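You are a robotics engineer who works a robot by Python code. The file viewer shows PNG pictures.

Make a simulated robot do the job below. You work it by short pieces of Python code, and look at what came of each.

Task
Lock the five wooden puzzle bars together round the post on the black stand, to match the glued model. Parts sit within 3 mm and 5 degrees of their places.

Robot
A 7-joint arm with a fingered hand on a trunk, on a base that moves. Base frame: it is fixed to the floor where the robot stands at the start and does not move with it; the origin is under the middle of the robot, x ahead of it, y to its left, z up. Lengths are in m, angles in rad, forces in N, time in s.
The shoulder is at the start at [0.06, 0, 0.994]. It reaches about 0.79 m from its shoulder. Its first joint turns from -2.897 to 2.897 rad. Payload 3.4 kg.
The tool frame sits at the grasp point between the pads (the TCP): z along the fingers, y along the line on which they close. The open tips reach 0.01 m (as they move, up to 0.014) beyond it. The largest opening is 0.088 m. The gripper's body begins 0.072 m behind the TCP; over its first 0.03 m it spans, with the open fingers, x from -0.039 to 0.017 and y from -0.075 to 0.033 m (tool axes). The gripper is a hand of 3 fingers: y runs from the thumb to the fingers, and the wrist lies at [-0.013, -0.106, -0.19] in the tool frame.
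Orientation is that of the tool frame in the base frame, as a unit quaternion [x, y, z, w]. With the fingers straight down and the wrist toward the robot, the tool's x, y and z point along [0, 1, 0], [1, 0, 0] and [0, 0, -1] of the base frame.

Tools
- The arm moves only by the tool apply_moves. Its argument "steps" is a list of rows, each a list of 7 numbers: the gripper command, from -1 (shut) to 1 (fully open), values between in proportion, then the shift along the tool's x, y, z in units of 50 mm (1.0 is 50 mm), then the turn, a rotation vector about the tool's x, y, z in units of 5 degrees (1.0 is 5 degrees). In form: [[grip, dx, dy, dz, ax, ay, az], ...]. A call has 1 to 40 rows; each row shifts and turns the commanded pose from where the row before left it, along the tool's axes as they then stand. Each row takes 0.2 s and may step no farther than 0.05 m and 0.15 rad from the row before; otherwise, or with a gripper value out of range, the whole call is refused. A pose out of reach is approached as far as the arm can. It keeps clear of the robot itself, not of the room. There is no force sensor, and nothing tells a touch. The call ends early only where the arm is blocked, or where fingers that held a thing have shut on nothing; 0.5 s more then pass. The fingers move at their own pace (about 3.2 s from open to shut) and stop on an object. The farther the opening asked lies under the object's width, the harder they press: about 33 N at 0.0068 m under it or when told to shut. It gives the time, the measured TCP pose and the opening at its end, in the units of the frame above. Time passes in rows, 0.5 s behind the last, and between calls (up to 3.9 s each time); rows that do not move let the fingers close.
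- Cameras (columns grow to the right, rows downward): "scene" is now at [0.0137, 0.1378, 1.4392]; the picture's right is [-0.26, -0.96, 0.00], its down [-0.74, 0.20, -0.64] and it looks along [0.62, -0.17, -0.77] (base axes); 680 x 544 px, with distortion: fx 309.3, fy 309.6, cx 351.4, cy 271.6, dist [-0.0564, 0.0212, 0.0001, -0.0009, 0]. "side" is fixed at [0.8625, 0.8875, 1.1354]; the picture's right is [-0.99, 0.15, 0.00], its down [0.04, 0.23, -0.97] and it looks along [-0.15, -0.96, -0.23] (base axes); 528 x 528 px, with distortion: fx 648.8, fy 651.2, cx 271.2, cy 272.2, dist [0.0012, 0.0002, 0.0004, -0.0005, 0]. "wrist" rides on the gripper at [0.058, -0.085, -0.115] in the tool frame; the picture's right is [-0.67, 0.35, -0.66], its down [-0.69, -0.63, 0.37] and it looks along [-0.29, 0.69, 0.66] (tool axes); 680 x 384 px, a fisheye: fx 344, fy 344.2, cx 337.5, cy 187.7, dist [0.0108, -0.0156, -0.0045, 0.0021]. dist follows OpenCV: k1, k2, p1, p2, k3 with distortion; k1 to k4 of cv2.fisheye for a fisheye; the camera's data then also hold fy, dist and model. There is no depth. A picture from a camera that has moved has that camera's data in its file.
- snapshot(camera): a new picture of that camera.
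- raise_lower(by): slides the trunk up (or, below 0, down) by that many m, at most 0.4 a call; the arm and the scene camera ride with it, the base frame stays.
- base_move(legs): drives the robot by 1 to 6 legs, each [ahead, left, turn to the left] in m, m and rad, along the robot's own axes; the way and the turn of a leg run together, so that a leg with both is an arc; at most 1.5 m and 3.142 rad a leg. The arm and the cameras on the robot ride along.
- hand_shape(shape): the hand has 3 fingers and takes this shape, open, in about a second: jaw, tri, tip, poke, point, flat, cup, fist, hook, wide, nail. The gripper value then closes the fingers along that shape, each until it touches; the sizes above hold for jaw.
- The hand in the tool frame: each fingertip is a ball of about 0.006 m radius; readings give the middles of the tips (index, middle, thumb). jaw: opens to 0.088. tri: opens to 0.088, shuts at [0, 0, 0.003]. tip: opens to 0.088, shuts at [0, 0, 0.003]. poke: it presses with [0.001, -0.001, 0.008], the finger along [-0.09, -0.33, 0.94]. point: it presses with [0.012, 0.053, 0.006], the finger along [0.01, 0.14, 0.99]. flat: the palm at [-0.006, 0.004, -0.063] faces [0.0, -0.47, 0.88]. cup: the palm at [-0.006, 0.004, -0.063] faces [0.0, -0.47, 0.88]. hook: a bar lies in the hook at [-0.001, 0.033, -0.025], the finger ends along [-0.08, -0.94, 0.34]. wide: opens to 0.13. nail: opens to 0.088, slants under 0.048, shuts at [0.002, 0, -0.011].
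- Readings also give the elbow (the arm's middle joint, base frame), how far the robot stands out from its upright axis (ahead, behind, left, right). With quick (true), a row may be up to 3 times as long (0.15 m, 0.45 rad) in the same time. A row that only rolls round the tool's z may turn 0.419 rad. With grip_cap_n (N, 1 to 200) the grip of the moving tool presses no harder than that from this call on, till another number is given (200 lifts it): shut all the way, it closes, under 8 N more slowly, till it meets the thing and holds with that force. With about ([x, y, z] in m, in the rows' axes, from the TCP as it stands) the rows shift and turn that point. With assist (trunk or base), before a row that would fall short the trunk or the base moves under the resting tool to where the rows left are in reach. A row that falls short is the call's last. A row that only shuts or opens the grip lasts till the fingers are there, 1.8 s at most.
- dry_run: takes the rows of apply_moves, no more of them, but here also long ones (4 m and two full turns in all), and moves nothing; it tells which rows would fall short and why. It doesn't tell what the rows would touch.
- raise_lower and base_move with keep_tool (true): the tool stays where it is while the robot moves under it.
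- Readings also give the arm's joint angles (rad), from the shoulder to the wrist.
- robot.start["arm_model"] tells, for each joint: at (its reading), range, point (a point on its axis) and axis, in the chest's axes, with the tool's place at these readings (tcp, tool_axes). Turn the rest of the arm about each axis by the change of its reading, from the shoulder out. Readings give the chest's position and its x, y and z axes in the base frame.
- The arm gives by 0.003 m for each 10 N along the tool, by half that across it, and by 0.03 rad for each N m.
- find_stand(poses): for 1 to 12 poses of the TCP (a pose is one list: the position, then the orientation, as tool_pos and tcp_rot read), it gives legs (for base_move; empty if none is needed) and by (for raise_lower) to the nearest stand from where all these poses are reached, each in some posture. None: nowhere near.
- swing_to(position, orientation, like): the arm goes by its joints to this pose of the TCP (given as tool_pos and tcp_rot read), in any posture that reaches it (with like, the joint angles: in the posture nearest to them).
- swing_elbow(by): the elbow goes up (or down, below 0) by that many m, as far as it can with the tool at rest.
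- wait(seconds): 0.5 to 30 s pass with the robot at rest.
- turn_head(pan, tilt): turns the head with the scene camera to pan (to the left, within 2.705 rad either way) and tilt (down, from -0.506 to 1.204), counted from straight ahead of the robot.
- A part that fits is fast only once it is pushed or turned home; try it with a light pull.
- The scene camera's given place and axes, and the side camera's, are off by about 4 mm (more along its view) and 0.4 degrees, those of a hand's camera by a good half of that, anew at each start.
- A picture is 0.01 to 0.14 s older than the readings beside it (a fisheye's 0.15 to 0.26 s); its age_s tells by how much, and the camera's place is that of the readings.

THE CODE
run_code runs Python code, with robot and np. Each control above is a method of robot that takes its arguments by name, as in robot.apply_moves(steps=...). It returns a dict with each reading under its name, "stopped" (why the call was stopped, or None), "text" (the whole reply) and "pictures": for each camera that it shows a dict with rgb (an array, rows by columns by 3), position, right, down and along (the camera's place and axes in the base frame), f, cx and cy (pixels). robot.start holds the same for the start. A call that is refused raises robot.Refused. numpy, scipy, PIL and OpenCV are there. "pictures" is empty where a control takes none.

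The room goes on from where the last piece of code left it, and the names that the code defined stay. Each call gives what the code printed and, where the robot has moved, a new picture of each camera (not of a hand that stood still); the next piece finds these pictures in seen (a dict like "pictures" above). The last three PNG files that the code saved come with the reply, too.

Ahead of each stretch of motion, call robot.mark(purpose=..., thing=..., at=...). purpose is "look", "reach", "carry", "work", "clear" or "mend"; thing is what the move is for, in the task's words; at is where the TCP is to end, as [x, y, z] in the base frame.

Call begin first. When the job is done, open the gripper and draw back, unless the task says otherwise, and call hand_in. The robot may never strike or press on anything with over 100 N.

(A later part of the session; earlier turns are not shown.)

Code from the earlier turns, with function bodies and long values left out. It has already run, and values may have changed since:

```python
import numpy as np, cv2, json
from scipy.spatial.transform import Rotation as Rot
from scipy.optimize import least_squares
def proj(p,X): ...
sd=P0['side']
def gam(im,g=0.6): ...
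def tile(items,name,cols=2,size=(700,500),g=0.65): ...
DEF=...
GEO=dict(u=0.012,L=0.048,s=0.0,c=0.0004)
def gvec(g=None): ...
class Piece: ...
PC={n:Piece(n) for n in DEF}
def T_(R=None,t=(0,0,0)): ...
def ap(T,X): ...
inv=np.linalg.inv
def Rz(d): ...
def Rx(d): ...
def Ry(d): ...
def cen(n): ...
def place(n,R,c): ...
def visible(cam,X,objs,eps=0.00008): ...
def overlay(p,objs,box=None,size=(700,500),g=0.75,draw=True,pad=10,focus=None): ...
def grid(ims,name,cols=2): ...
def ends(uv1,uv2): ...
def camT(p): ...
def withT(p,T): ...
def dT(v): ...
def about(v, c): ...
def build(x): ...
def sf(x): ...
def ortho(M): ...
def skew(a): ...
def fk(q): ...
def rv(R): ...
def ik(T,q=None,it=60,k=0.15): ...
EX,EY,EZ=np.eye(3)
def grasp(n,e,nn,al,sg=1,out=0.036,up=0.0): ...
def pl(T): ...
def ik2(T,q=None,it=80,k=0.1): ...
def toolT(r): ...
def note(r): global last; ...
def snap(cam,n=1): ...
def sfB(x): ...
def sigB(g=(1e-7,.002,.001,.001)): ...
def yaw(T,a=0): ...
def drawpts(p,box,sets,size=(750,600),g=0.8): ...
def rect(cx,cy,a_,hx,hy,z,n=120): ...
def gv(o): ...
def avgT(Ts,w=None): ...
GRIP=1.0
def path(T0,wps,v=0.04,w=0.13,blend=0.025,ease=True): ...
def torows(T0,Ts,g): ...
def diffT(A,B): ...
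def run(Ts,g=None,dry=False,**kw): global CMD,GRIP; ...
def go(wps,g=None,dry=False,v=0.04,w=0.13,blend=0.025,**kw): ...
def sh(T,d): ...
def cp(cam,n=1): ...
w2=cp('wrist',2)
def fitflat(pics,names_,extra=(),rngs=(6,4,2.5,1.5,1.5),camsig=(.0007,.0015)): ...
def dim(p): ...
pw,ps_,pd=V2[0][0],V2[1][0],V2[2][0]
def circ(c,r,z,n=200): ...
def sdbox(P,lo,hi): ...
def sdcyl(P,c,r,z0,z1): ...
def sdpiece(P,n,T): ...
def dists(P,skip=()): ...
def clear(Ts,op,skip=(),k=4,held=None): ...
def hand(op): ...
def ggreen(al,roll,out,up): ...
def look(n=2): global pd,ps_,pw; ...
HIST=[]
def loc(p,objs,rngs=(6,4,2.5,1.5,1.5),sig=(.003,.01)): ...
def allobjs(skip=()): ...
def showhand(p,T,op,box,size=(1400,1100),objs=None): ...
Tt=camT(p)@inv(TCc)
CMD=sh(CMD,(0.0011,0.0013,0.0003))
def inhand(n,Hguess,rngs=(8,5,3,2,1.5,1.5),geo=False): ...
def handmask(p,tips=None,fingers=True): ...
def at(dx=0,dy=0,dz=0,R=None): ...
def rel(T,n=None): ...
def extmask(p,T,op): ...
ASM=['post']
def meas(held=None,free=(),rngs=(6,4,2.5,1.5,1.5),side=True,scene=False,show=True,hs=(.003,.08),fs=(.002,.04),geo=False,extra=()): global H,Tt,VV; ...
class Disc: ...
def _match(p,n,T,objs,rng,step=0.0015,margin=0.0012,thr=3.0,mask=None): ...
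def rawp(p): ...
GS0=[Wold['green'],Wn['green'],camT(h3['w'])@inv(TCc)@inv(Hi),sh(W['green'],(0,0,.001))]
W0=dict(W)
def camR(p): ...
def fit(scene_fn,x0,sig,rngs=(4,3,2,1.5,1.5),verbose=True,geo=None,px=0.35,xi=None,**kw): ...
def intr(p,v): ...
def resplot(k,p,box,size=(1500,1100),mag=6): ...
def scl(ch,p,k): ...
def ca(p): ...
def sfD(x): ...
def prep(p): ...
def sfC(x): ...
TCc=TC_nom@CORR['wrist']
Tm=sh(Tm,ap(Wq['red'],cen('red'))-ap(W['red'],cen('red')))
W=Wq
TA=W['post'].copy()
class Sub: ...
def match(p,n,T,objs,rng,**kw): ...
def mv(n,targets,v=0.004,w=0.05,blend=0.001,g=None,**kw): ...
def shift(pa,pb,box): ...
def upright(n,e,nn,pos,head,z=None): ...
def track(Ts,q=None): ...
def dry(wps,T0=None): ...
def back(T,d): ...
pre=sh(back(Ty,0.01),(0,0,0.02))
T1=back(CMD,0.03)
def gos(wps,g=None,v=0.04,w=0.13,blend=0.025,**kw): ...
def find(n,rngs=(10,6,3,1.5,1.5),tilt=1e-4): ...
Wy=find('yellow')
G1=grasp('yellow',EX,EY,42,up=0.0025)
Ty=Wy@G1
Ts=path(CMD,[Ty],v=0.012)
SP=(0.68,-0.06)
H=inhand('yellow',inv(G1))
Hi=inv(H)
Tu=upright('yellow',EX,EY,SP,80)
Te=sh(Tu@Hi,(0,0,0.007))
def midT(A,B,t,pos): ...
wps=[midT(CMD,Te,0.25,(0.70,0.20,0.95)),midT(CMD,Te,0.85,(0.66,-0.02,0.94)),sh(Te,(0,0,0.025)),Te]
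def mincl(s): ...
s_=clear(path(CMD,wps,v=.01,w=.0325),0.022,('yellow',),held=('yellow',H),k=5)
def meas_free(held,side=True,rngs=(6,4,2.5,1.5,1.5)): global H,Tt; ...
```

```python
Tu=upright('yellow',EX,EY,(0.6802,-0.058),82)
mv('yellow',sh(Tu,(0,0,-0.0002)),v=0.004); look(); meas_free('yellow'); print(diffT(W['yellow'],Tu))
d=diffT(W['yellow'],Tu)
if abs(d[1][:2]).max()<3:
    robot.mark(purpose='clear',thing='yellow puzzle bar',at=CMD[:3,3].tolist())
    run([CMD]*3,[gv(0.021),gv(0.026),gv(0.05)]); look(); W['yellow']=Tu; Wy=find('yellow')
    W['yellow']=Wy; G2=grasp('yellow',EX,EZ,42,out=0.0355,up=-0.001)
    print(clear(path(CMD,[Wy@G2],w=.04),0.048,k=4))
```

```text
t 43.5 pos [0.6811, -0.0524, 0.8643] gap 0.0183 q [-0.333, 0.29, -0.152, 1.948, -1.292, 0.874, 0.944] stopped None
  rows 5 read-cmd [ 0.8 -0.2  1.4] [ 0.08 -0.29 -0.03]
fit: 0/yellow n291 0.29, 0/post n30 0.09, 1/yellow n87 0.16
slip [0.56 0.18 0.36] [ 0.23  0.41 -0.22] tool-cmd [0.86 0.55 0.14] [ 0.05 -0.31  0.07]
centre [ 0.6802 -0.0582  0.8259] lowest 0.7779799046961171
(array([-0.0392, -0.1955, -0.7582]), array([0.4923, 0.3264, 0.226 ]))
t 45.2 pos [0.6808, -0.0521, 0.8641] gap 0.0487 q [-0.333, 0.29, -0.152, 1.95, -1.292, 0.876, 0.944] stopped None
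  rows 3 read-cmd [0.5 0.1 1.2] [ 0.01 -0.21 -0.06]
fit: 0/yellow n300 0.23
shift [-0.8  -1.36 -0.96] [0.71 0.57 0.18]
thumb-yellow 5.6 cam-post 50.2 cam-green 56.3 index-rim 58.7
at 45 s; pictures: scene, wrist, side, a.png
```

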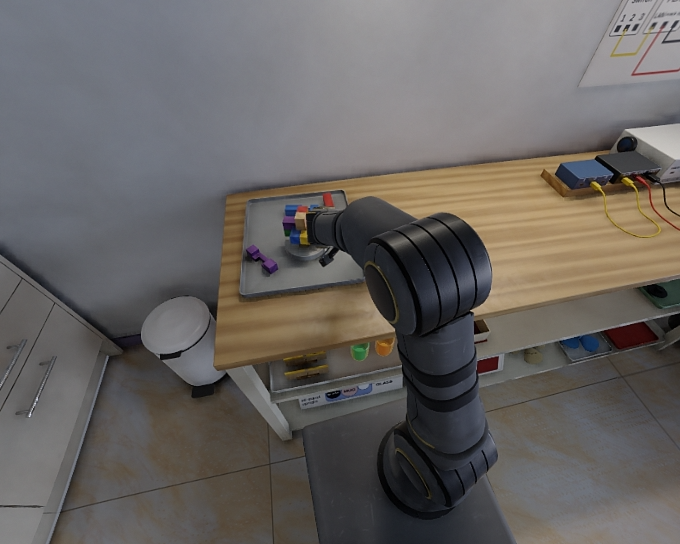

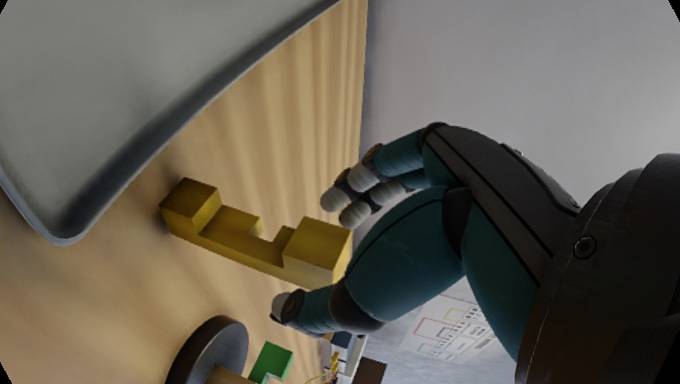

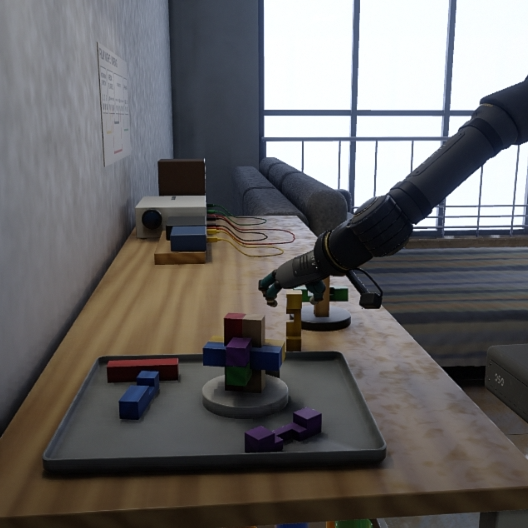

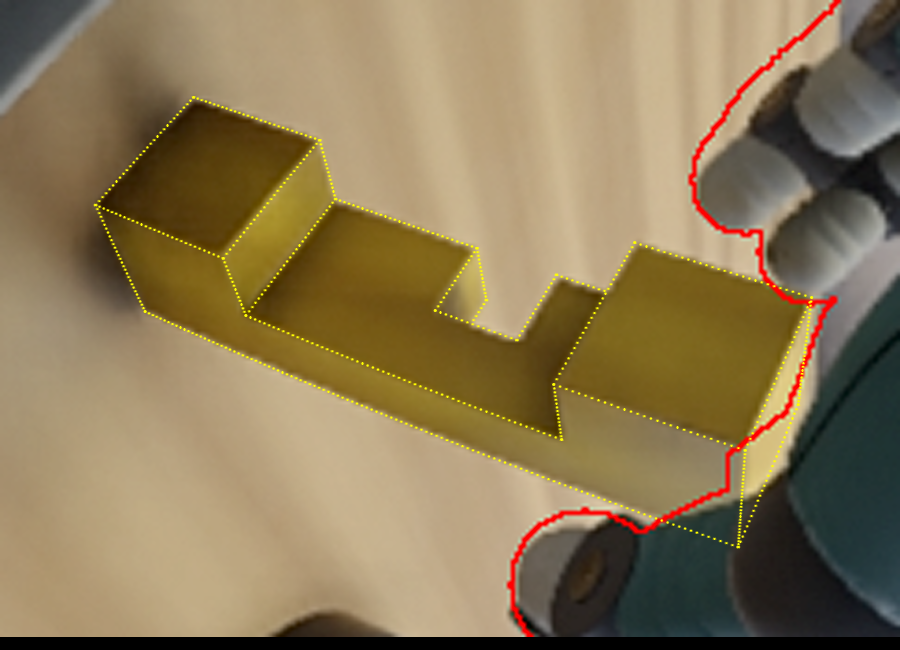

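```python
keep=dict(GEO); hy=HIST[-1]
for gm in (1.0,1.6,2.2):
    GAM=gm; p=withT(hy['w'],CMD@TCc); p['cache']={}; c=ap(Wy,cen('yellow'))
    for gs in (1e-7,1e-3):
        GEO.update(keep); x,sg=fit(lambda x:[(p,[('yellow',about(x[:6],c)@Wy)])],np.zeros(10),[.005]*3+[.05]*3+[1e-7,gs,gs,gs],rngs=(3,1.5,1.5),geo=slice(6,10),verbose=False)
        r_=fit.res[0]; po=fit.M[0][2]['pol']; print(gm,(x[:3]*1000).round(2),np.degrees(x[3:6]).round(2),(gvec()*1000).round(2),'med %.3f bias %.3f'%(np.median(abs(r_)),np.median((r_*np.sign(po))[abs(po)>8])))
GEO.update(keep); GAM=1.6
Wy=sh(Tu,(-0.0007,-0.0012,-0.0008)); Ty=Wy@G2
robot.mark(purpose='reach',thing='yellow puzzle bar',at=Ty[:3,3].tolist())
Ts=path(CMD,[Ty],w=0.12); run(Ts+[Ty],[gv(0.058)]*(len(Ts)-3)+[gv(0.036)]*4); look(); W['yellow']=Wy; Wy=find('yellow')
```

```text
1.0 [ 0.35 -0.86 -0.43] [ 0.46  0.2  -0.13] [12.  47.8  0.2  0.2] med 0.247 bias 0.150
1.0 [-0.55  1.32  0.55] [-1.03 -0.44 -0.14] [12.   47.74  0.38  0.53] med 0.119 bias 0.011
1.6 [ 0.11 -0.27 -0.14] [ 0.26  0.11 -0.04] [12.  47.8  0.2  0.2] med 0.225 bias 0.106
1.6 [-0.49  1.19  0.53] [-0.81 -0.34 -0.04] [12.   47.74  0.32  0.48] med 0.128 bias -0.006
2.2 [-0.06  0.09  0.05] [0.16 0.06 0.01] [12.  47.8  0.2  0.2] med 0.207 bias 0.076
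2.2 [-0.47  1.15  0.54] [-0.64 -0.27  0.04] [12.   47.72  0.28  0.43] med 0.139 bias -0.014
t 50.3 pos [0.6777, -0.0598, 0.8636] gap 0.0345 q [-0.618, 0.548, -1.297, 2.073, -1.461, -1.347, -0.04] stopped None
  rows 16 read-cmd [ 0.4 -0.9  1.2] [-0.13 -0.39  0.05]
fit: 0/yellow n239 0.17
shift [1.89 3.58 0.27] [-0.25  0.96 -1.1 ]
at 50 s; pictures: scene, wrist, side, a.png
```

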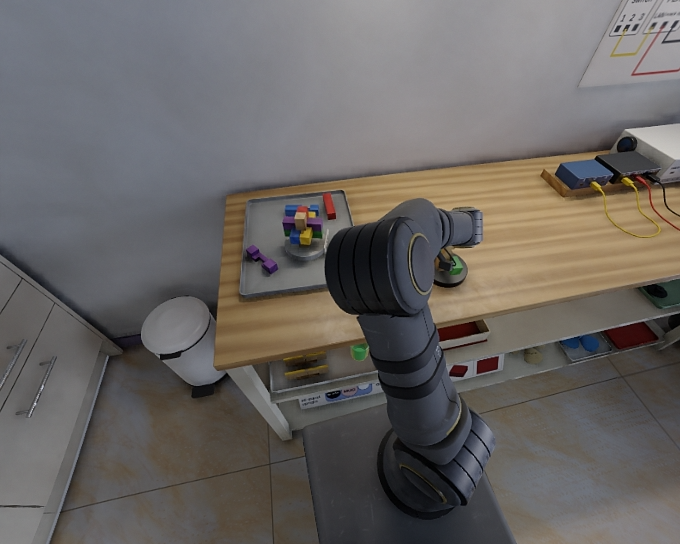

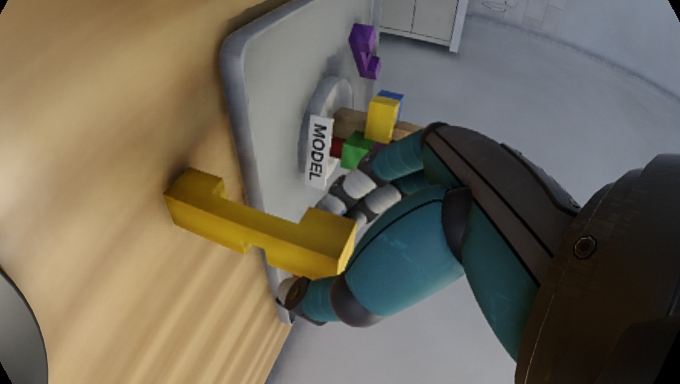

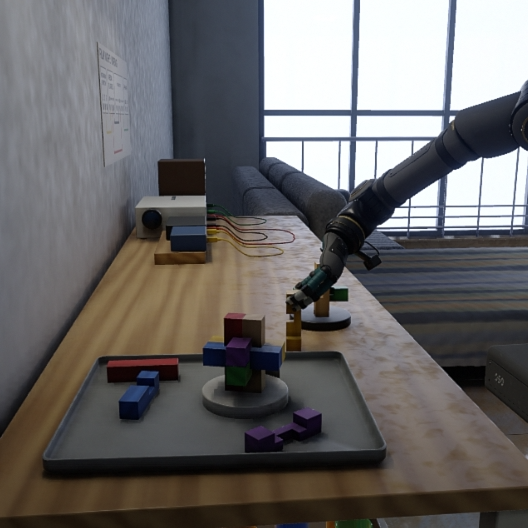

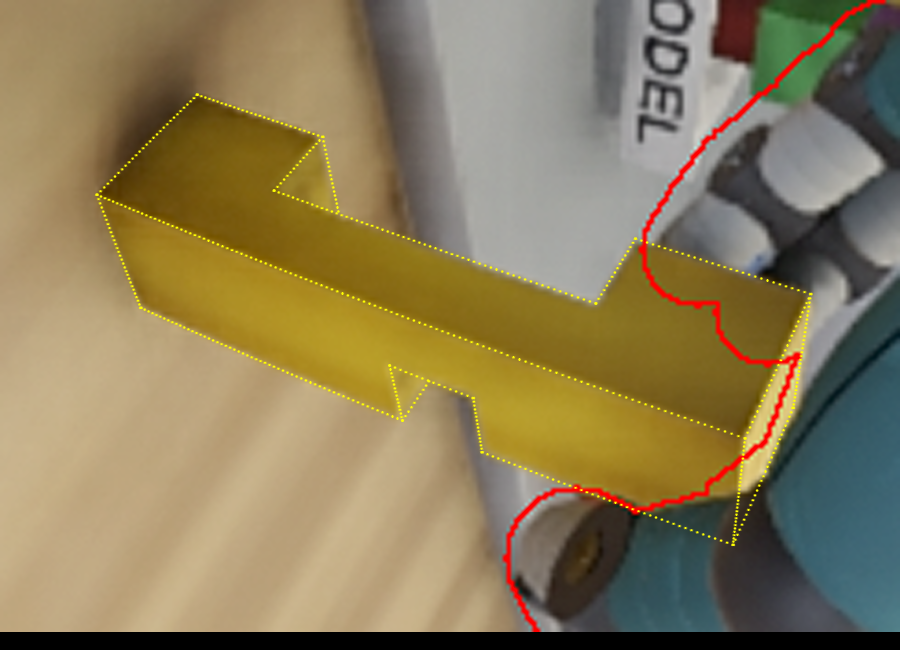

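```python
def shapefit(n,views,sigo=0.0004,apply=False,its=3):
    """views: (picture, pose, other objects)"""
    pc=PC[n]; g=gvec(); gr=[c@g for c in pc.co]; sz=[len(v) for v in gr]; ix=np.r_[0,np.cumsum(sz)]; no=ix[-1]
    so=np.concatenate([np.where(abs(abs(v)-0.0478)<1e-3,3e-5,sigo) for v in gr]); sig=np.r_[so,([.005]*3+[.05]*3)*len(views)]; Ms=[]
    for p,T,o in views:
        c=ap(T,cen(n)); x,_=fit(lambda x:[(p,[(n,about(x,c)@T)]+[(a_,b_,False) for a_,b_ in o])],np.zeros(6),[.005]*3+[.1]*3,rngs=(8,4,2,1.5,1.5),verbose=False); Ms.append((p,about(x,c)@T,fit.M[0][2]))
    def warp(X,x): return np.stack([X[...,k]+np.interp(X[...,k],gr[k],x[ix[k]:ix[k+1]]) for k in range(3)],-1)
    def res(x,parts=False):
        R_=[((proj(p,ap(about(x[no+6*i:no+6*i+6],ap(T,cen(n)))@T,warp(m['P']@g,x)))-m['uv'])*m['N']).sum(1) for i,(p,T,m) in enumerate(Ms)]
        return R_ if parts else np.r_[np.concatenate([r*m['w']/0.35 for r,(p,T,m) in zip(R_,Ms)]),x/sig]
    s_=least_squares(res,np.zeros(len(sig)),x_scale=sig,loss='soft_l1',f_scale=0.6); x=s_.x; sd_=np.sqrt(np.diag(inv(s_.jac.T@s_.jac)))
    for k in range(3): print('xyz'[k],((gr[k]+x[ix[k]:ix[k+1]])*1000).round(2),'+-',(sd_[ix[k]:ix[k+1]]*1000).round(2))
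    print('before',[round(float(np.median(abs(r))),3) for r in res(0*x,True)],'after',[round(float(np.median(abs(r))),3) for r in res(x,True)])
    return x,[about(x[no+6*i:no+6*i+6],ap(T,cen(n)))@T for i,(p,T,m) in enumerate(Ms)]
for i,h in enumerate(HIST): print(i,h['r']['t'],end='; ')
print()
def hv(i,n,T,held=True,o=()):
    h=HIST[i]; p=withT(h['w'],h['cmd']@TCc); p['mask_'+n]=handmask(p,h['r']['fingertips'],False); return (p,h['cmd']@T if held else T,o)
nH=len(HIST)
vy=[hv(nH-6,'yellow',W0['yellow'],False),hv(nH-5,'yellow',Hi0:=inv(Hi)),hv(nH-4,'yellow',H),hv(nH-2,'yellow',Tu,False),hv(nH-1,'yellow',Wy,False)]
xs,Tys=shapefit('yellow',vy)
Hg=inv(ggreen(13,7.5,0.034,0.0028))
vg=[(w2,GS0[1],()),hv(0,'green',GS0[1],False),hv(1,'green',GS0[1],False),hv(2,'green',Hg),hv(3,'green',Hg)]
xg,Tgs=shapefit('green',vg)
```

```text
0 7.7; 1 9.3; 2 12.4; 3 16.0; 4 16.0; 5 17.5; 6 17.5; 7 18.0; 8 19.1; 9 20.3; 10 21.6; 11 22.6; 12 24.1; 13 24.9; 14 26.3; 15 27.8; 16 33.2; 17 37.2; 18 41.3; 19 43.5; 20 45.2; 21 50.3; 
x [-47.8  -24.44  -0.41  12.47  24.5   47.8 ] +- [0.03 0.05 0.05 0.06 0.05 0.03]
y [-23.58 -12.31  -0.25] +- [0.28 0.27 0.27]
z [-11.73   0.28  11.66] +- [0.26 0.26 0.26]
before [0.157, 0.144, 0.267, 0.226, 0.163] after [0.124, 0.143, 0.152, 0.125, 0.13]
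x [-11.82  -0.15   0.13  11.84] +- [0.21 0.21 0.21 0.21]
y [-47.8  -24.17 -12.11  12.2   24.19  47.8 ] +- [0.03 0.07 0.05 0.07 0.04 0.03]
z [-23.89 -12.18  -0.13] +- [0.25 0.24 0.25]
before [0.106, 0.114, 0.107, 0.102, 0.086] after [0.1, 0.095, 0.102, 0.072, 0.071]
at 50 s; pictures: none, as the robot has not moved
```

```python
def setgeo(n,s,c):
    pc=PC[n]
    if not hasattr(pc,'E0'): pc.E0,pc.bx0,pc.co0=pc.E.copy(),pc.bx.copy(),[v.copy() for v in pc.co]
    k=np.array([1,1,s/0.2,c/0.2]); pc.E=pc.E0*k; pc.bx=pc.bx0*k; pc.co=[v*k for v in pc.co0]
setgeo('yellow',0.3,0.43)
pw['mask_yellow']=handmask(pw,fingers=False); Wy=find('yellow')
Wy2=upright('yellow',EX,EY,ap(Wy,cen('yellow')+[0.036,0,0])[:2],yaw(Wy,1),z=ap(Wy,cen('yellow'))[2]-0.0478)
G2=grasp('yellow',EX,EZ,42,out=0.0355,up=-0.0015); Ty=Wy2@G2; print(diffT(Ty,CMD))
run([Ty,Ty,Ty],[gv(0.032),gv(0.028),-1],grip_cap_n=20); print(last['fingertips'])
robot.mark(purpose='carry',thing='yellow puzzle bar',at=(at()@G2)[:3,3].tolist())
go([sh(Ty,(0,0,0.035))],v=0.025); look(); H=inhand('yellow',inv(G2))
```

```text
fit: 0/yellow n254 0.15
shift [0.71 3.01 0.75] [ 0.1   0.25 -1.15]
(array([1.3637, 2.9071, 0.7517]), array([ 0.    ,  0.    , -1.1506]))
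t 52.5 pos [0.6796, -0.0573, 0.8635] gap 0.0184 q [-0.651, 0.538, -1.312, 2.084, -1.457, -1.316, -0.017] stopped None
  rows 3 read-cmd [ 0.9 -1.3  0.4] [-0.16 -0.08 -0.09]
[[0.0025, 0.0157, 0.0028], [-0.0102, 0.0148, 0.0031], [0.0003, -0.0143, 0.0022]]
t 53.5 pos [0.6783, -0.0582, 0.8982] gap 0.0185 q [-0.752, 0.48, -1.433, 2.044, -1.541, -1.316, 0.087] stopped None
  rows 2 read-cmd [-0.4 -2.2  0.1] [-0.14  0.18 -0.09]
fit: 0/yellow n227 0.12
in-hand change (tool axes) mm [-1.49  2.06  0.11] deg [ 0.15 -1.31  3.58] sd [0.06 0.13 0.23] [0.1  0.14 0.09]
tips on piece [[31.0, 14.9, 2.3], [40.1, 14.8, -6.6], [34.4, -14.9, -0.1]]
at 53 s; pictures: scene, wrist, side, a.png
```

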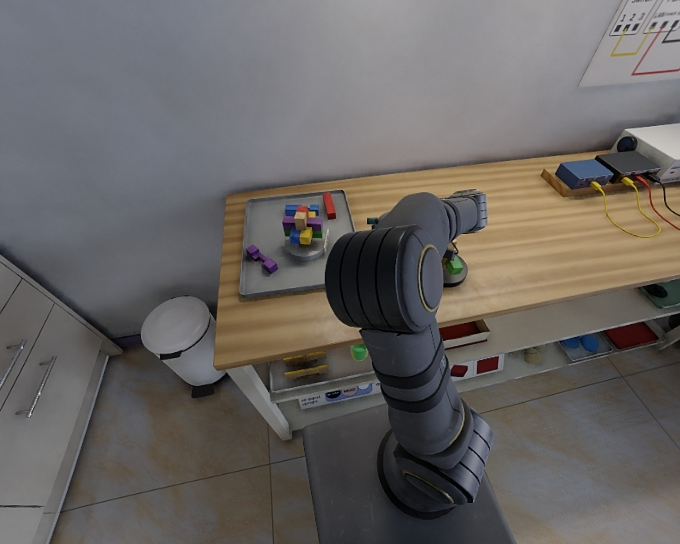

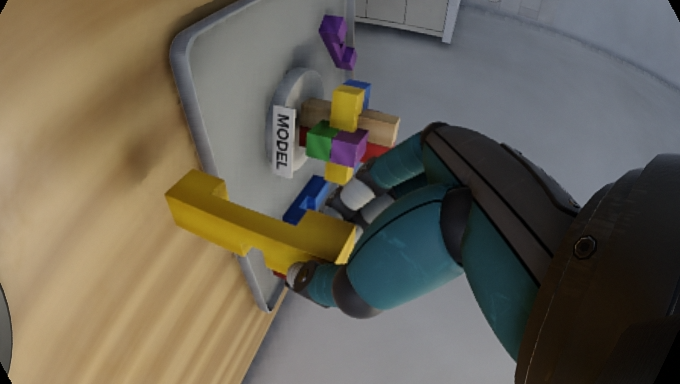

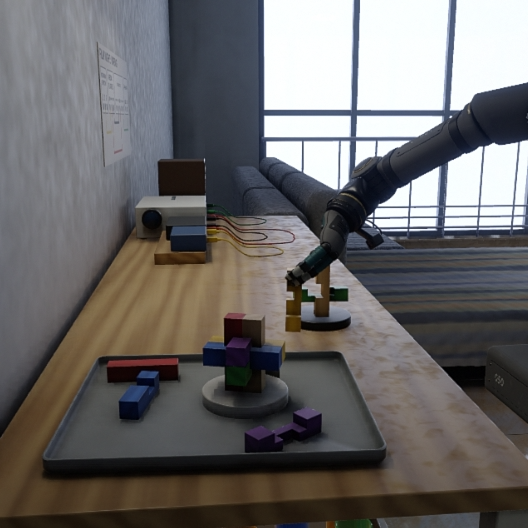

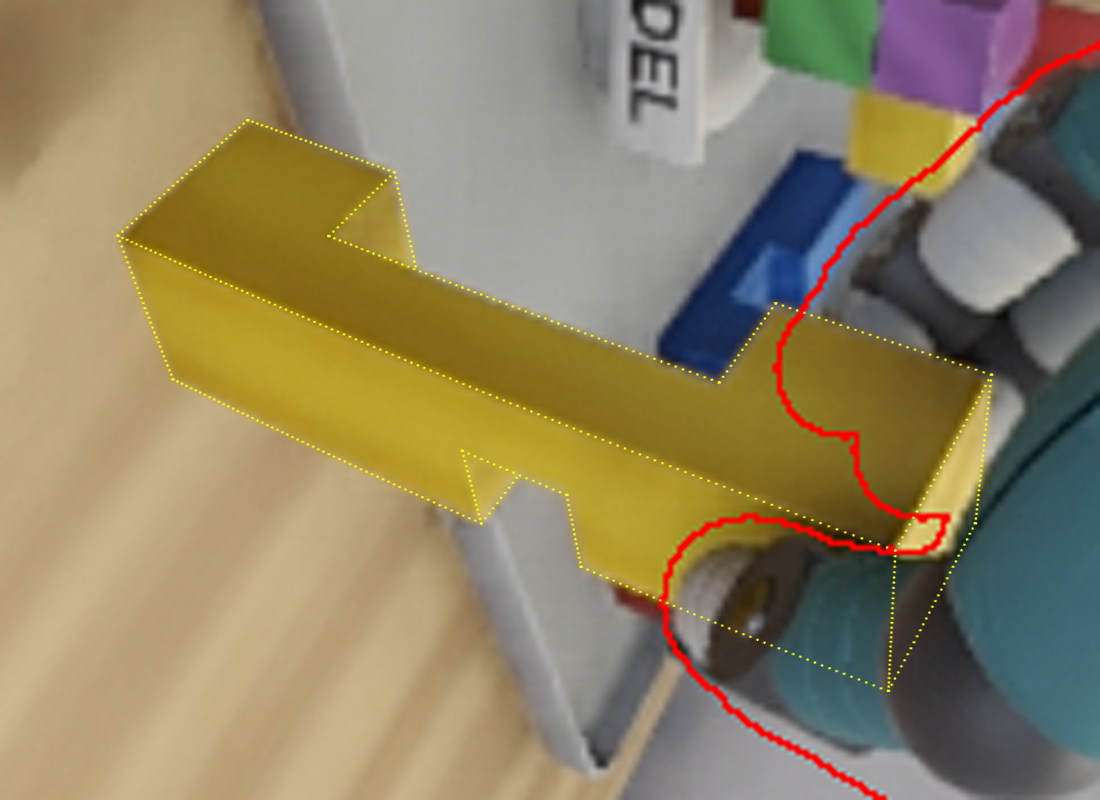

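```python
Hi=inv(H); Te=at(72,5,30)@Hi
wps=[midT(CMD,Te,0.3,(0.67,-0.12,0.99)),midT(CMD,Te,0.9,(0.61,-0.28,0.96)),Te]
print(clear(path(CMD,wps,v=.01,w=.0325),0.022,('yellow',),held=('yellow',H),k=5))
go(wps,dry=True)
dry(wps+[at(64,28,-4)@Hi,at(64,0,18)@Hi,at(0,-16,18)@Hi,at()@Hi])
```

```text
held-post 15.0 held-green 23.0 held-floor 37.8 held-rim 42.2 held-stand 66.3
18 rows: every row is in reach
fingertips at the last pose, as now bent (base frame): [[0.606, -0.3, 0.875], [0.607, -0.31, 0.866], [0.576, -0.303, 0.873]]
every row is in reach
at 53 s; pictures: scene, wrist, side
```

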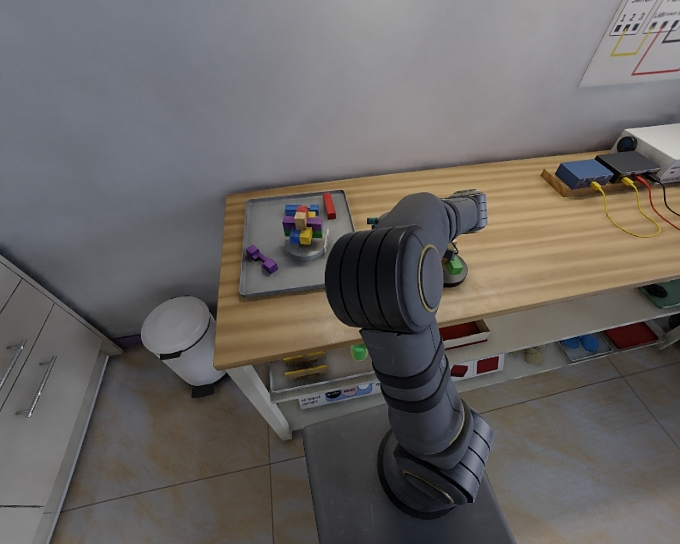

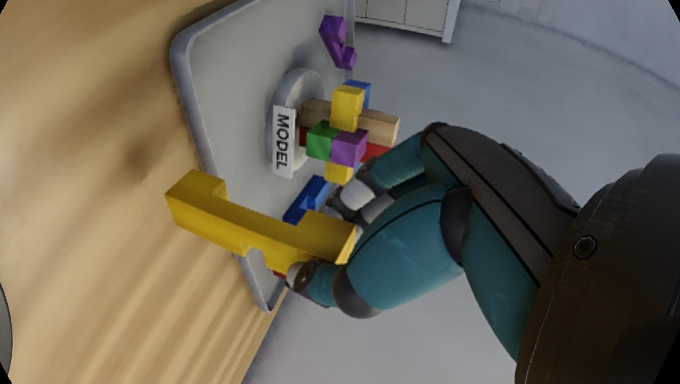

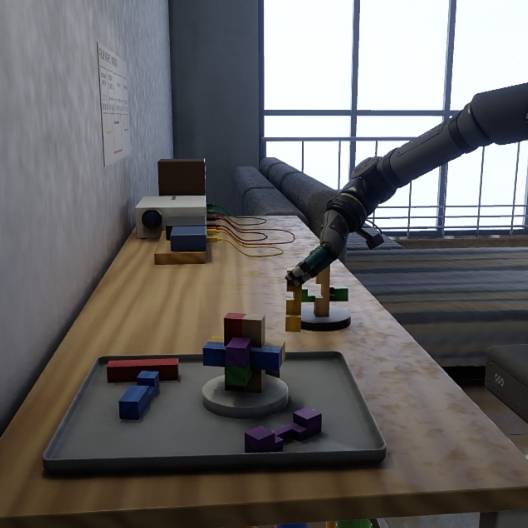

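```python
Te=at(76,5,30)@Hi
wps=[midT(CMD,Te,0.3,(0.675,-0.12,1.0)),midT(CMD,Te,0.9,(0.615,-0.29,0.97)),Te]
gos(wps); look(); meas('yellow',['green'],rngs=(10,6,4,2.5,1.5,1.5))
```

```text
t 58.4 pos [0.5901, -0.309, 0.8743] gap 0.0172 q [0.705, 1.014, -0.785, 1.0, -1.616, -1.84, 2.059] stopped None
  rows 19 read-cmd [-1.4 -1.3 -0.3] [-0.17 -0.16 -0.06]
fit: 0/yellow n246 0.11, 0/green n179 0.11, 0/post n222 0.09, 1/yellow n22 0.26, 1/green n106 0.11, 1/post n97 0.13
cam adj(model axes) [ 1.4   1.13 -2.61] [-0.04 -0.06  0.19] | tool-cmd [ 1.52  0.24 -0.67] [ 0.19 -0.05  0.17]
  yellow [77.03  3.2  28.66] [ 2.07 -0.32  3.81]
  green [ 0.59  0.14 -0.64] [ 0.04  4.32 -1.28]
  slip (piece axes) [-0.5  -1.94 -0.63] [ 1.88 -0.27  3.64]
at 58 s; pictures: scene, wrist, side, a.png
```

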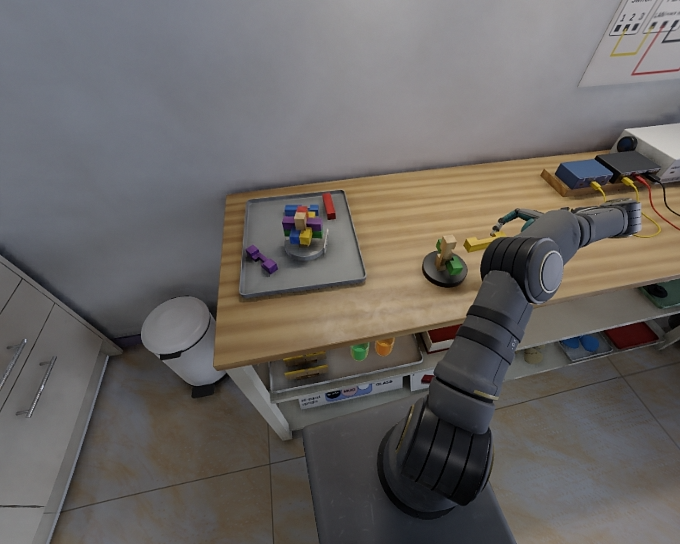

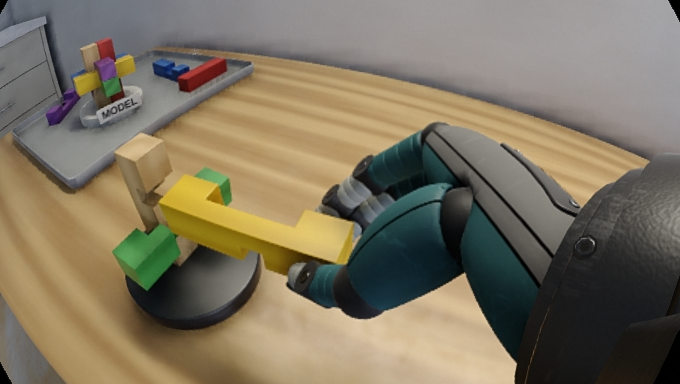

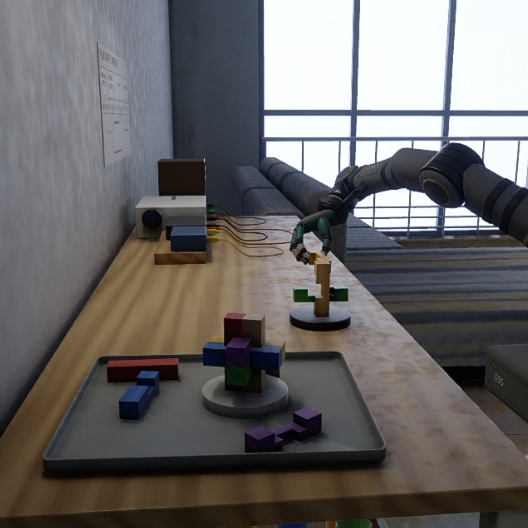

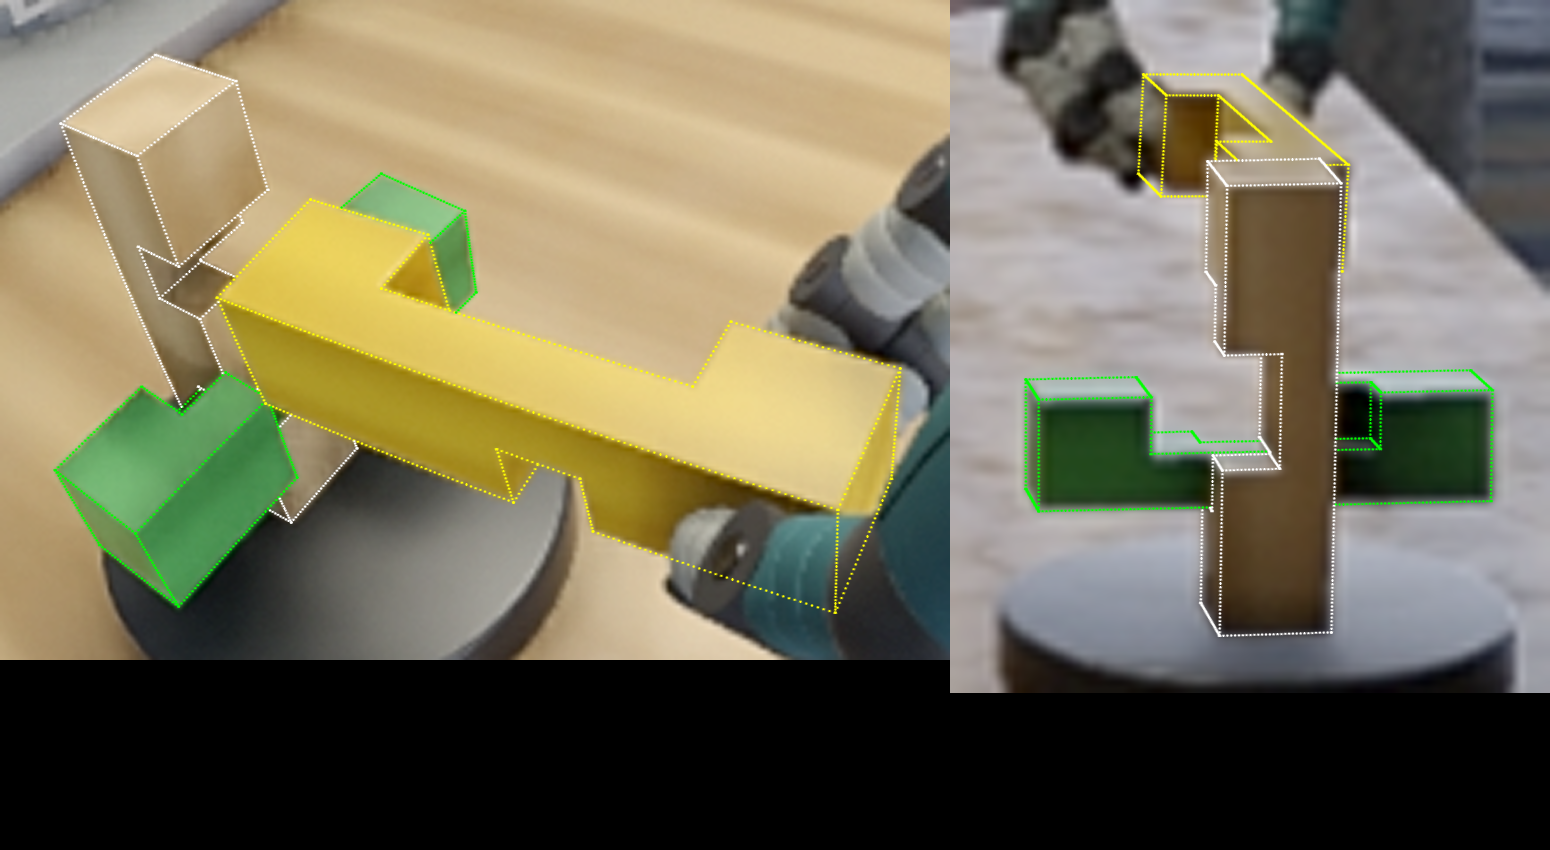

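```python
robot.mark(purpose='work',thing='green puzzle bar',at=(at(59.2,27,-9)@inv(H))[:3,3].tolist())
mv('yellow',[at(69,27,-5),at(64,27,-9)],v=0.02,blend=0.005); look(); meas('yellow',['green']); print(last['fingertips'])
```

```text
t 59.6 pos [0.6139, -0.2968, 0.8382] gap 0.0172 q [0.628, 1.033, -0.78, 1.098, -1.6, -1.726, 2.058] stopped None
  rows 5 read-cmd [ 0.1 -1.   1.5] [ 0.13 -0.29 -0.01]
fit: 0/yellow n249 0.10, 0/green n243 0.10, 0/post n293 0.09, 1/yellow n21 0.13, 1/green n105 0.10, 1/post n89 0.11
cam adj(model axes) [1.83 0.79 1.12] [-0.05 -0.12  0.4 ] | tool-cmd [0.88 0.57 2.11] [0.21 0.07 0.38]
  yellow [63.24 27.43 -6.25] [0.13 0.22 0.27]
  green [ 0.63  0.16 -0.59] [ 0.03  4.22 -1.25]
  slip (piece axes) [-0.1   0.11 -0.13] [0.11 0.1  0.06]
[[0.0044, 0.0146, 0.0028], [-0.0089, 0.0153, 0.0031], [0.0003, -0.0143, 0.0022]]
at 60 s; pictures: scene, wrist, side, a.png
```

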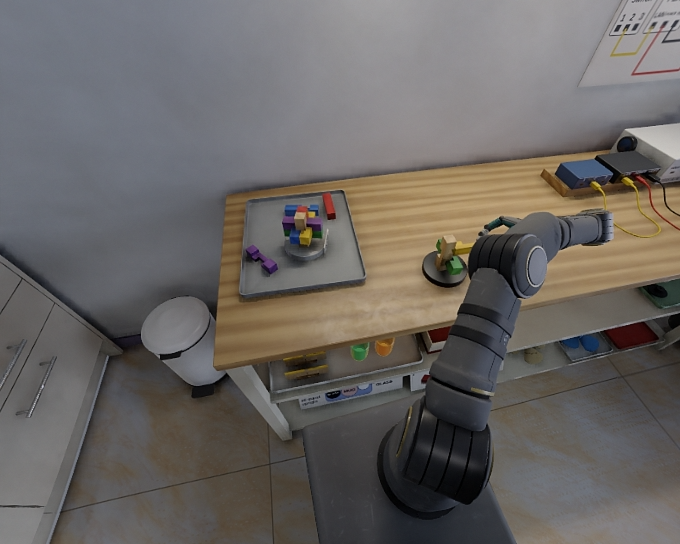

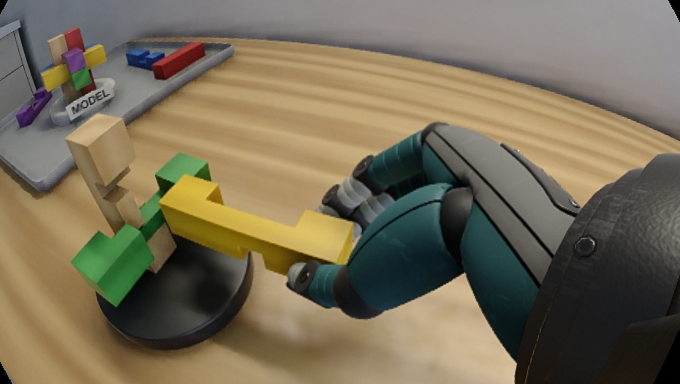

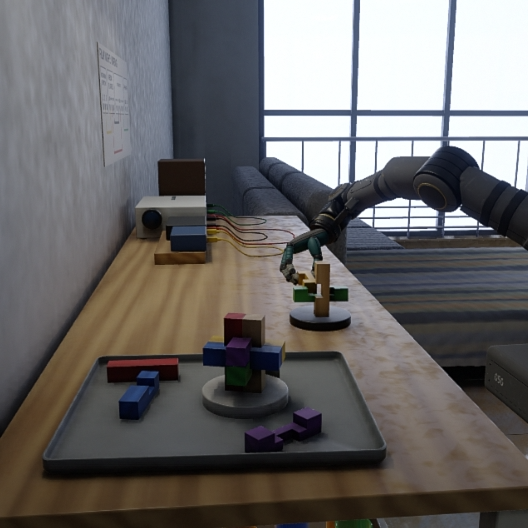

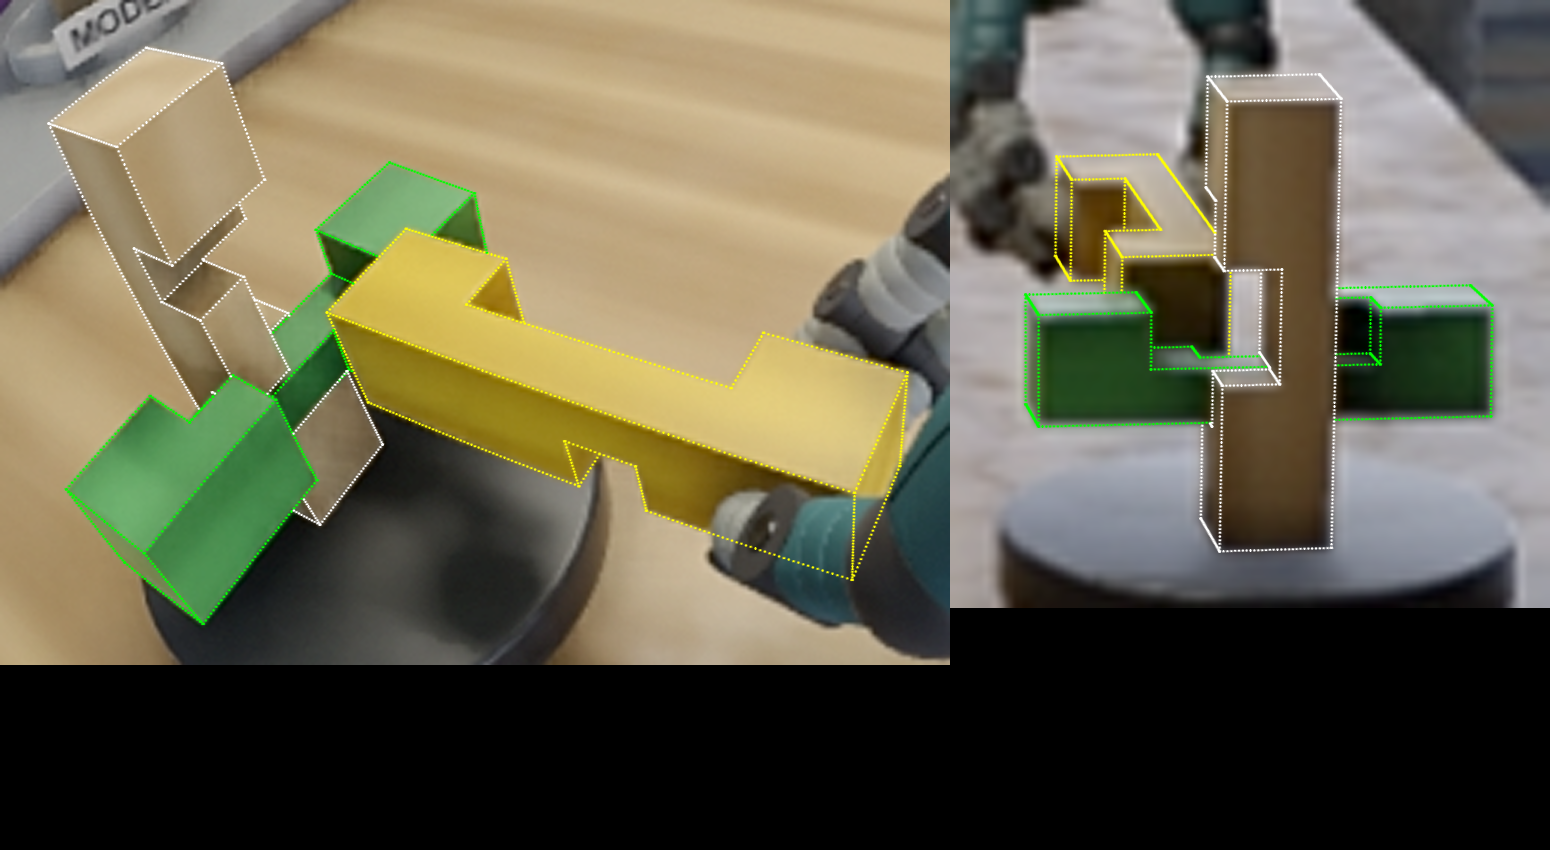

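```python
mv('yellow',[at(62,27.4,-7.3),at(59.6,27.5,-7.2)],v=0.001,blend=0.0003); look(); meas('yellow',['green'],show=False)
```

```text
t 60.9 pos [0.6138, -0.2942, 0.8353] gap 0.0172 q [0.606, 1.016, -0.787, 1.14, -1.606, -1.709, 2.042] stopped None
  rows 6 read-cmd [-0.1 -2.  -0.6] [-0.19 -0.2  -0.27]
fit: 0/yellow n248 0.11, 0/green n235 0.09, 0/post n289 0.10, 1/yellow n20 0.10, 1/green n98 0.15, 1/post n88 0.11
cam adj(model axes) [1.45 1.64 1.13] [-0.04 -0.1   0.4 ] | tool-cmd [0.77 0.85 0.53] [ 0.21 -0.34  0.11]
  yellow [59.62 27.85 -8.84] [ 0.03 -0.45 -0.37]
  green [-0.17  0.17 -0.55] [-0.07  0.45 -1.14]
  slip (piece axes) [ 0.09 -0.1   0.2 ] [ 0.02 -0.05 -0.1 ]
at 61 s; pictures: scene, wrist, side
```

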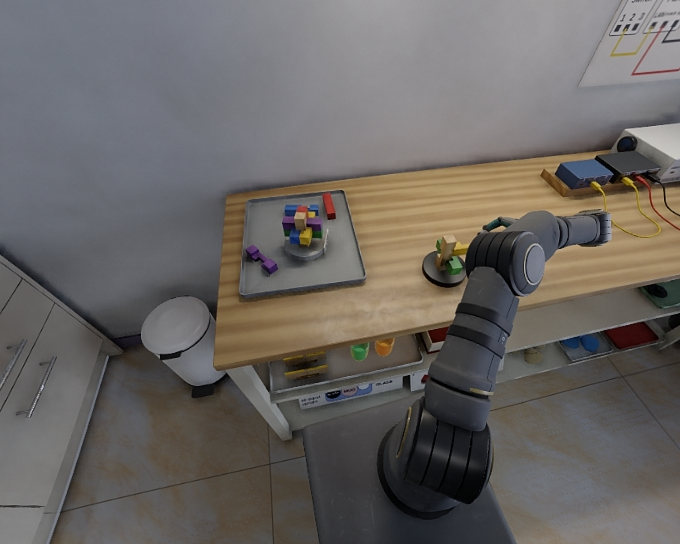

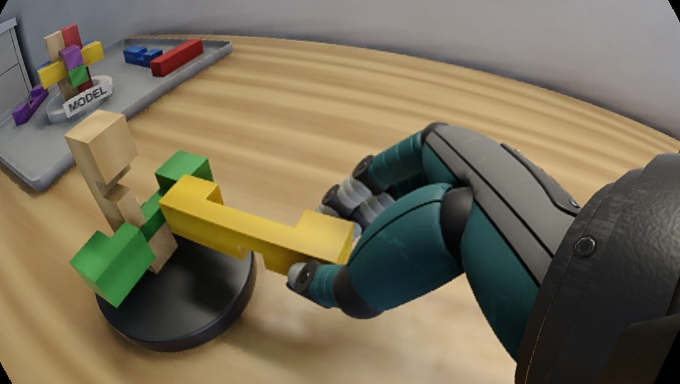

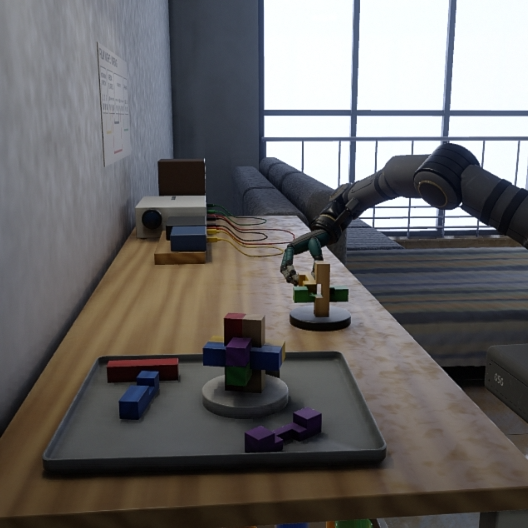

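```python
def nudge(d,rot=(0,0,0),n=None,v=0.001,**kw):
    A=TA[:3,:3]; c=TA[:3,3] if n is None else ap(W[n],cen(n))
    Ts=path(CMD,[about(np.r_[A@np.array(d)/1000,A@np.radians(rot)],c)@CMD],v=v,w=0.03); return run(Ts+[Ts[-1]],**kw)
nudge((-0.75,0.1,0)); look(); meas('yellow',['green'],show=False)
```

```text
t 61.4 pos [0.6134, -0.2927, 0.8365] gap 0.0172 q [0.604, 1.012, -0.787, 1.143, -1.606, -1.709, 2.042] stopped None
  rows 2 read-cmd [-0.6 -1.2  0.6] [-0.19 -0.2  -0.27]
fit: 0/yellow n249 0.11, 0/green n231 0.09, 0/post n289 0.09, 1/yellow n25 0.15, 1/green n96 0.13, 1/post n89 0.11
cam adj(model axes) [-0.31  0.86 -1.15] [-0.09 -0.12  0.34] | tool-cmd [1.04 0.91 0.24] [ 0.21 -0.3   0.09]
  yellow [59.13 27.99 -9.06] [ 0.02 -0.36 -0.36]
  green [-0.36  0.2  -0.51] [-0.05 -0.14 -0.81]
  slip (piece axes) [-0.   -0.03  0.04] [-0.01  0.05  0.03]
at 61 s; pictures: scene, wrist, side
```

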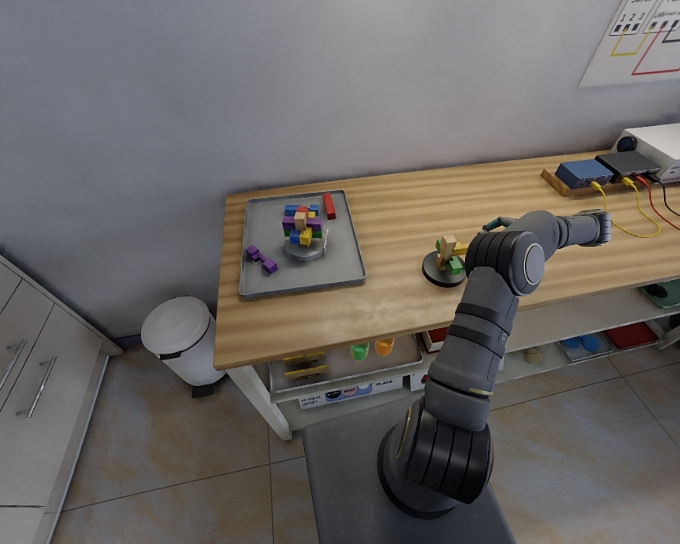

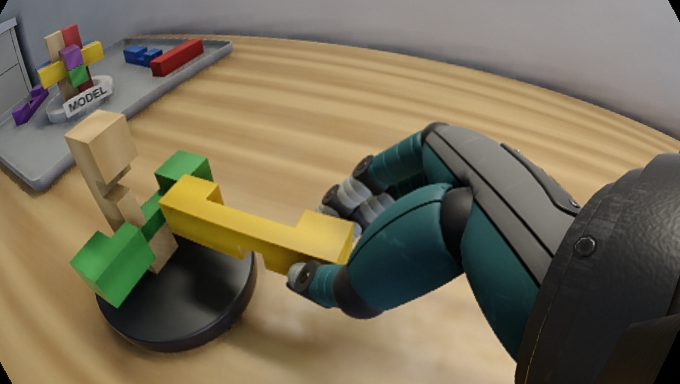

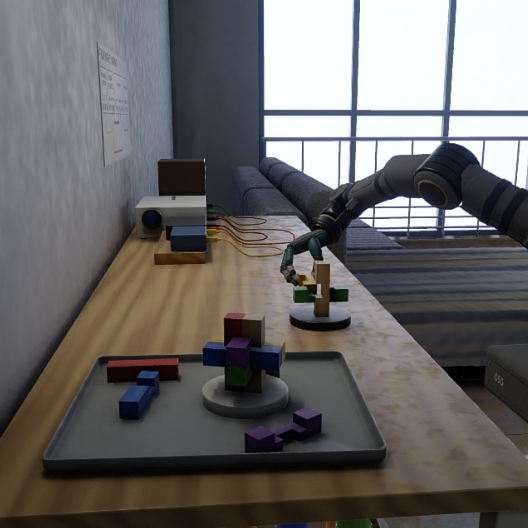

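```python
nudge((-0.55,0,0)); look(); meas('yellow',['green'],show=False)
tg=[at(66,27,-5),at(68,16,20),at(54,-21,21),at(-4,-20,21),at(-3.5,-3,18)]
Ts=path(Tt,[t@inv(H) for t in tg],v=.004,blend=0.006); s_=clear(Ts[2:],0.022,('yellow',),held=('yellow',H),k=3); print(s_); assert mincl(s_)>2.5
robot.mark(purpose='carry',thing='yellow puzzle bar',at=(at()@inv(H))[:3,3].tolist())
Tb=sh(CMD,TA[:3,0]*0.003); Ts=path(CMD,[Tb],v=0.0015,ease=False)+path(Tb,[t@inv(W['yellow'])@CMD for t in tg],v=0.018,blend=0.006)
run(Ts+[Ts[-1]]); look(); meas('yellow',['green'])
```

```text
t 61.9 pos [0.6133, -0.2925, 0.8364] gap 0.0172 q [0.602, 1.012, -0.789, 1.147, -1.606, -1.707, 2.04] stopped None
  rows 2 read-cmd [-0.7 -1.6  0.5] [-0.19 -0.2  -0.27]
fit: 0/yellow n251 0.11, 0/green n230 0.10, 0/post n282 0.09, 1/yellow n25 0.12, 1/green n96 0.15, 1/post n89 0.11
cam adj(model axes) [-0.69  0.92 -0.47] [-0.07 -0.07  0.35] | tool-cmd [1.09 0.85 0.79] [ 0.21 -0.27  0.07]
  yellow [58.68 27.99 -8.66] [ 0.04 -0.55 -0.4 ]
  green [-0.45  0.23 -0.46] [-0.01 -0.17  0.02]
  slip (piece axes) [ 0.05  0.04 -0.17] [ 0.02 -0.22 -0.02]
held-post 3.6 held-green 6.3 held-stand 33.2
t 65.0 pos [0.5862, -0.2272, 0.8628] gap 0.0172 q [0.389, 0.749, -0.866, 1.562, -1.714, -1.672, 1.936] stopped None
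  rows 13 read-cmd [-0.3  0.1  0.5] [ 0.21  0.   -0.21]
fit: 0/yellow n237 0.09, 0/green n189 0.13, 0/post n132 0.14, 1/yellow n31 0.29, 1/green n96 0.14, 1/post n70 0.14
cam adj(model axes) [ 1.34  1.71 -1.03] [-0.15  0.04  0.34] | tool-cmd [0.67 0.92 0.37] [-0.1   0.24  0.09]
  yellow [-4.03 -2.93 17.93] [-0.41  0.68  0.04]
  green [ 0.48  0.29 -0.62] [-0.02  4.32  0.31]
  slip (piece axes) [-0.09  0.04  0.02] [-0.1   0.16  0.01]
at 65 s; pictures: scene, wrist, side, a.png
```

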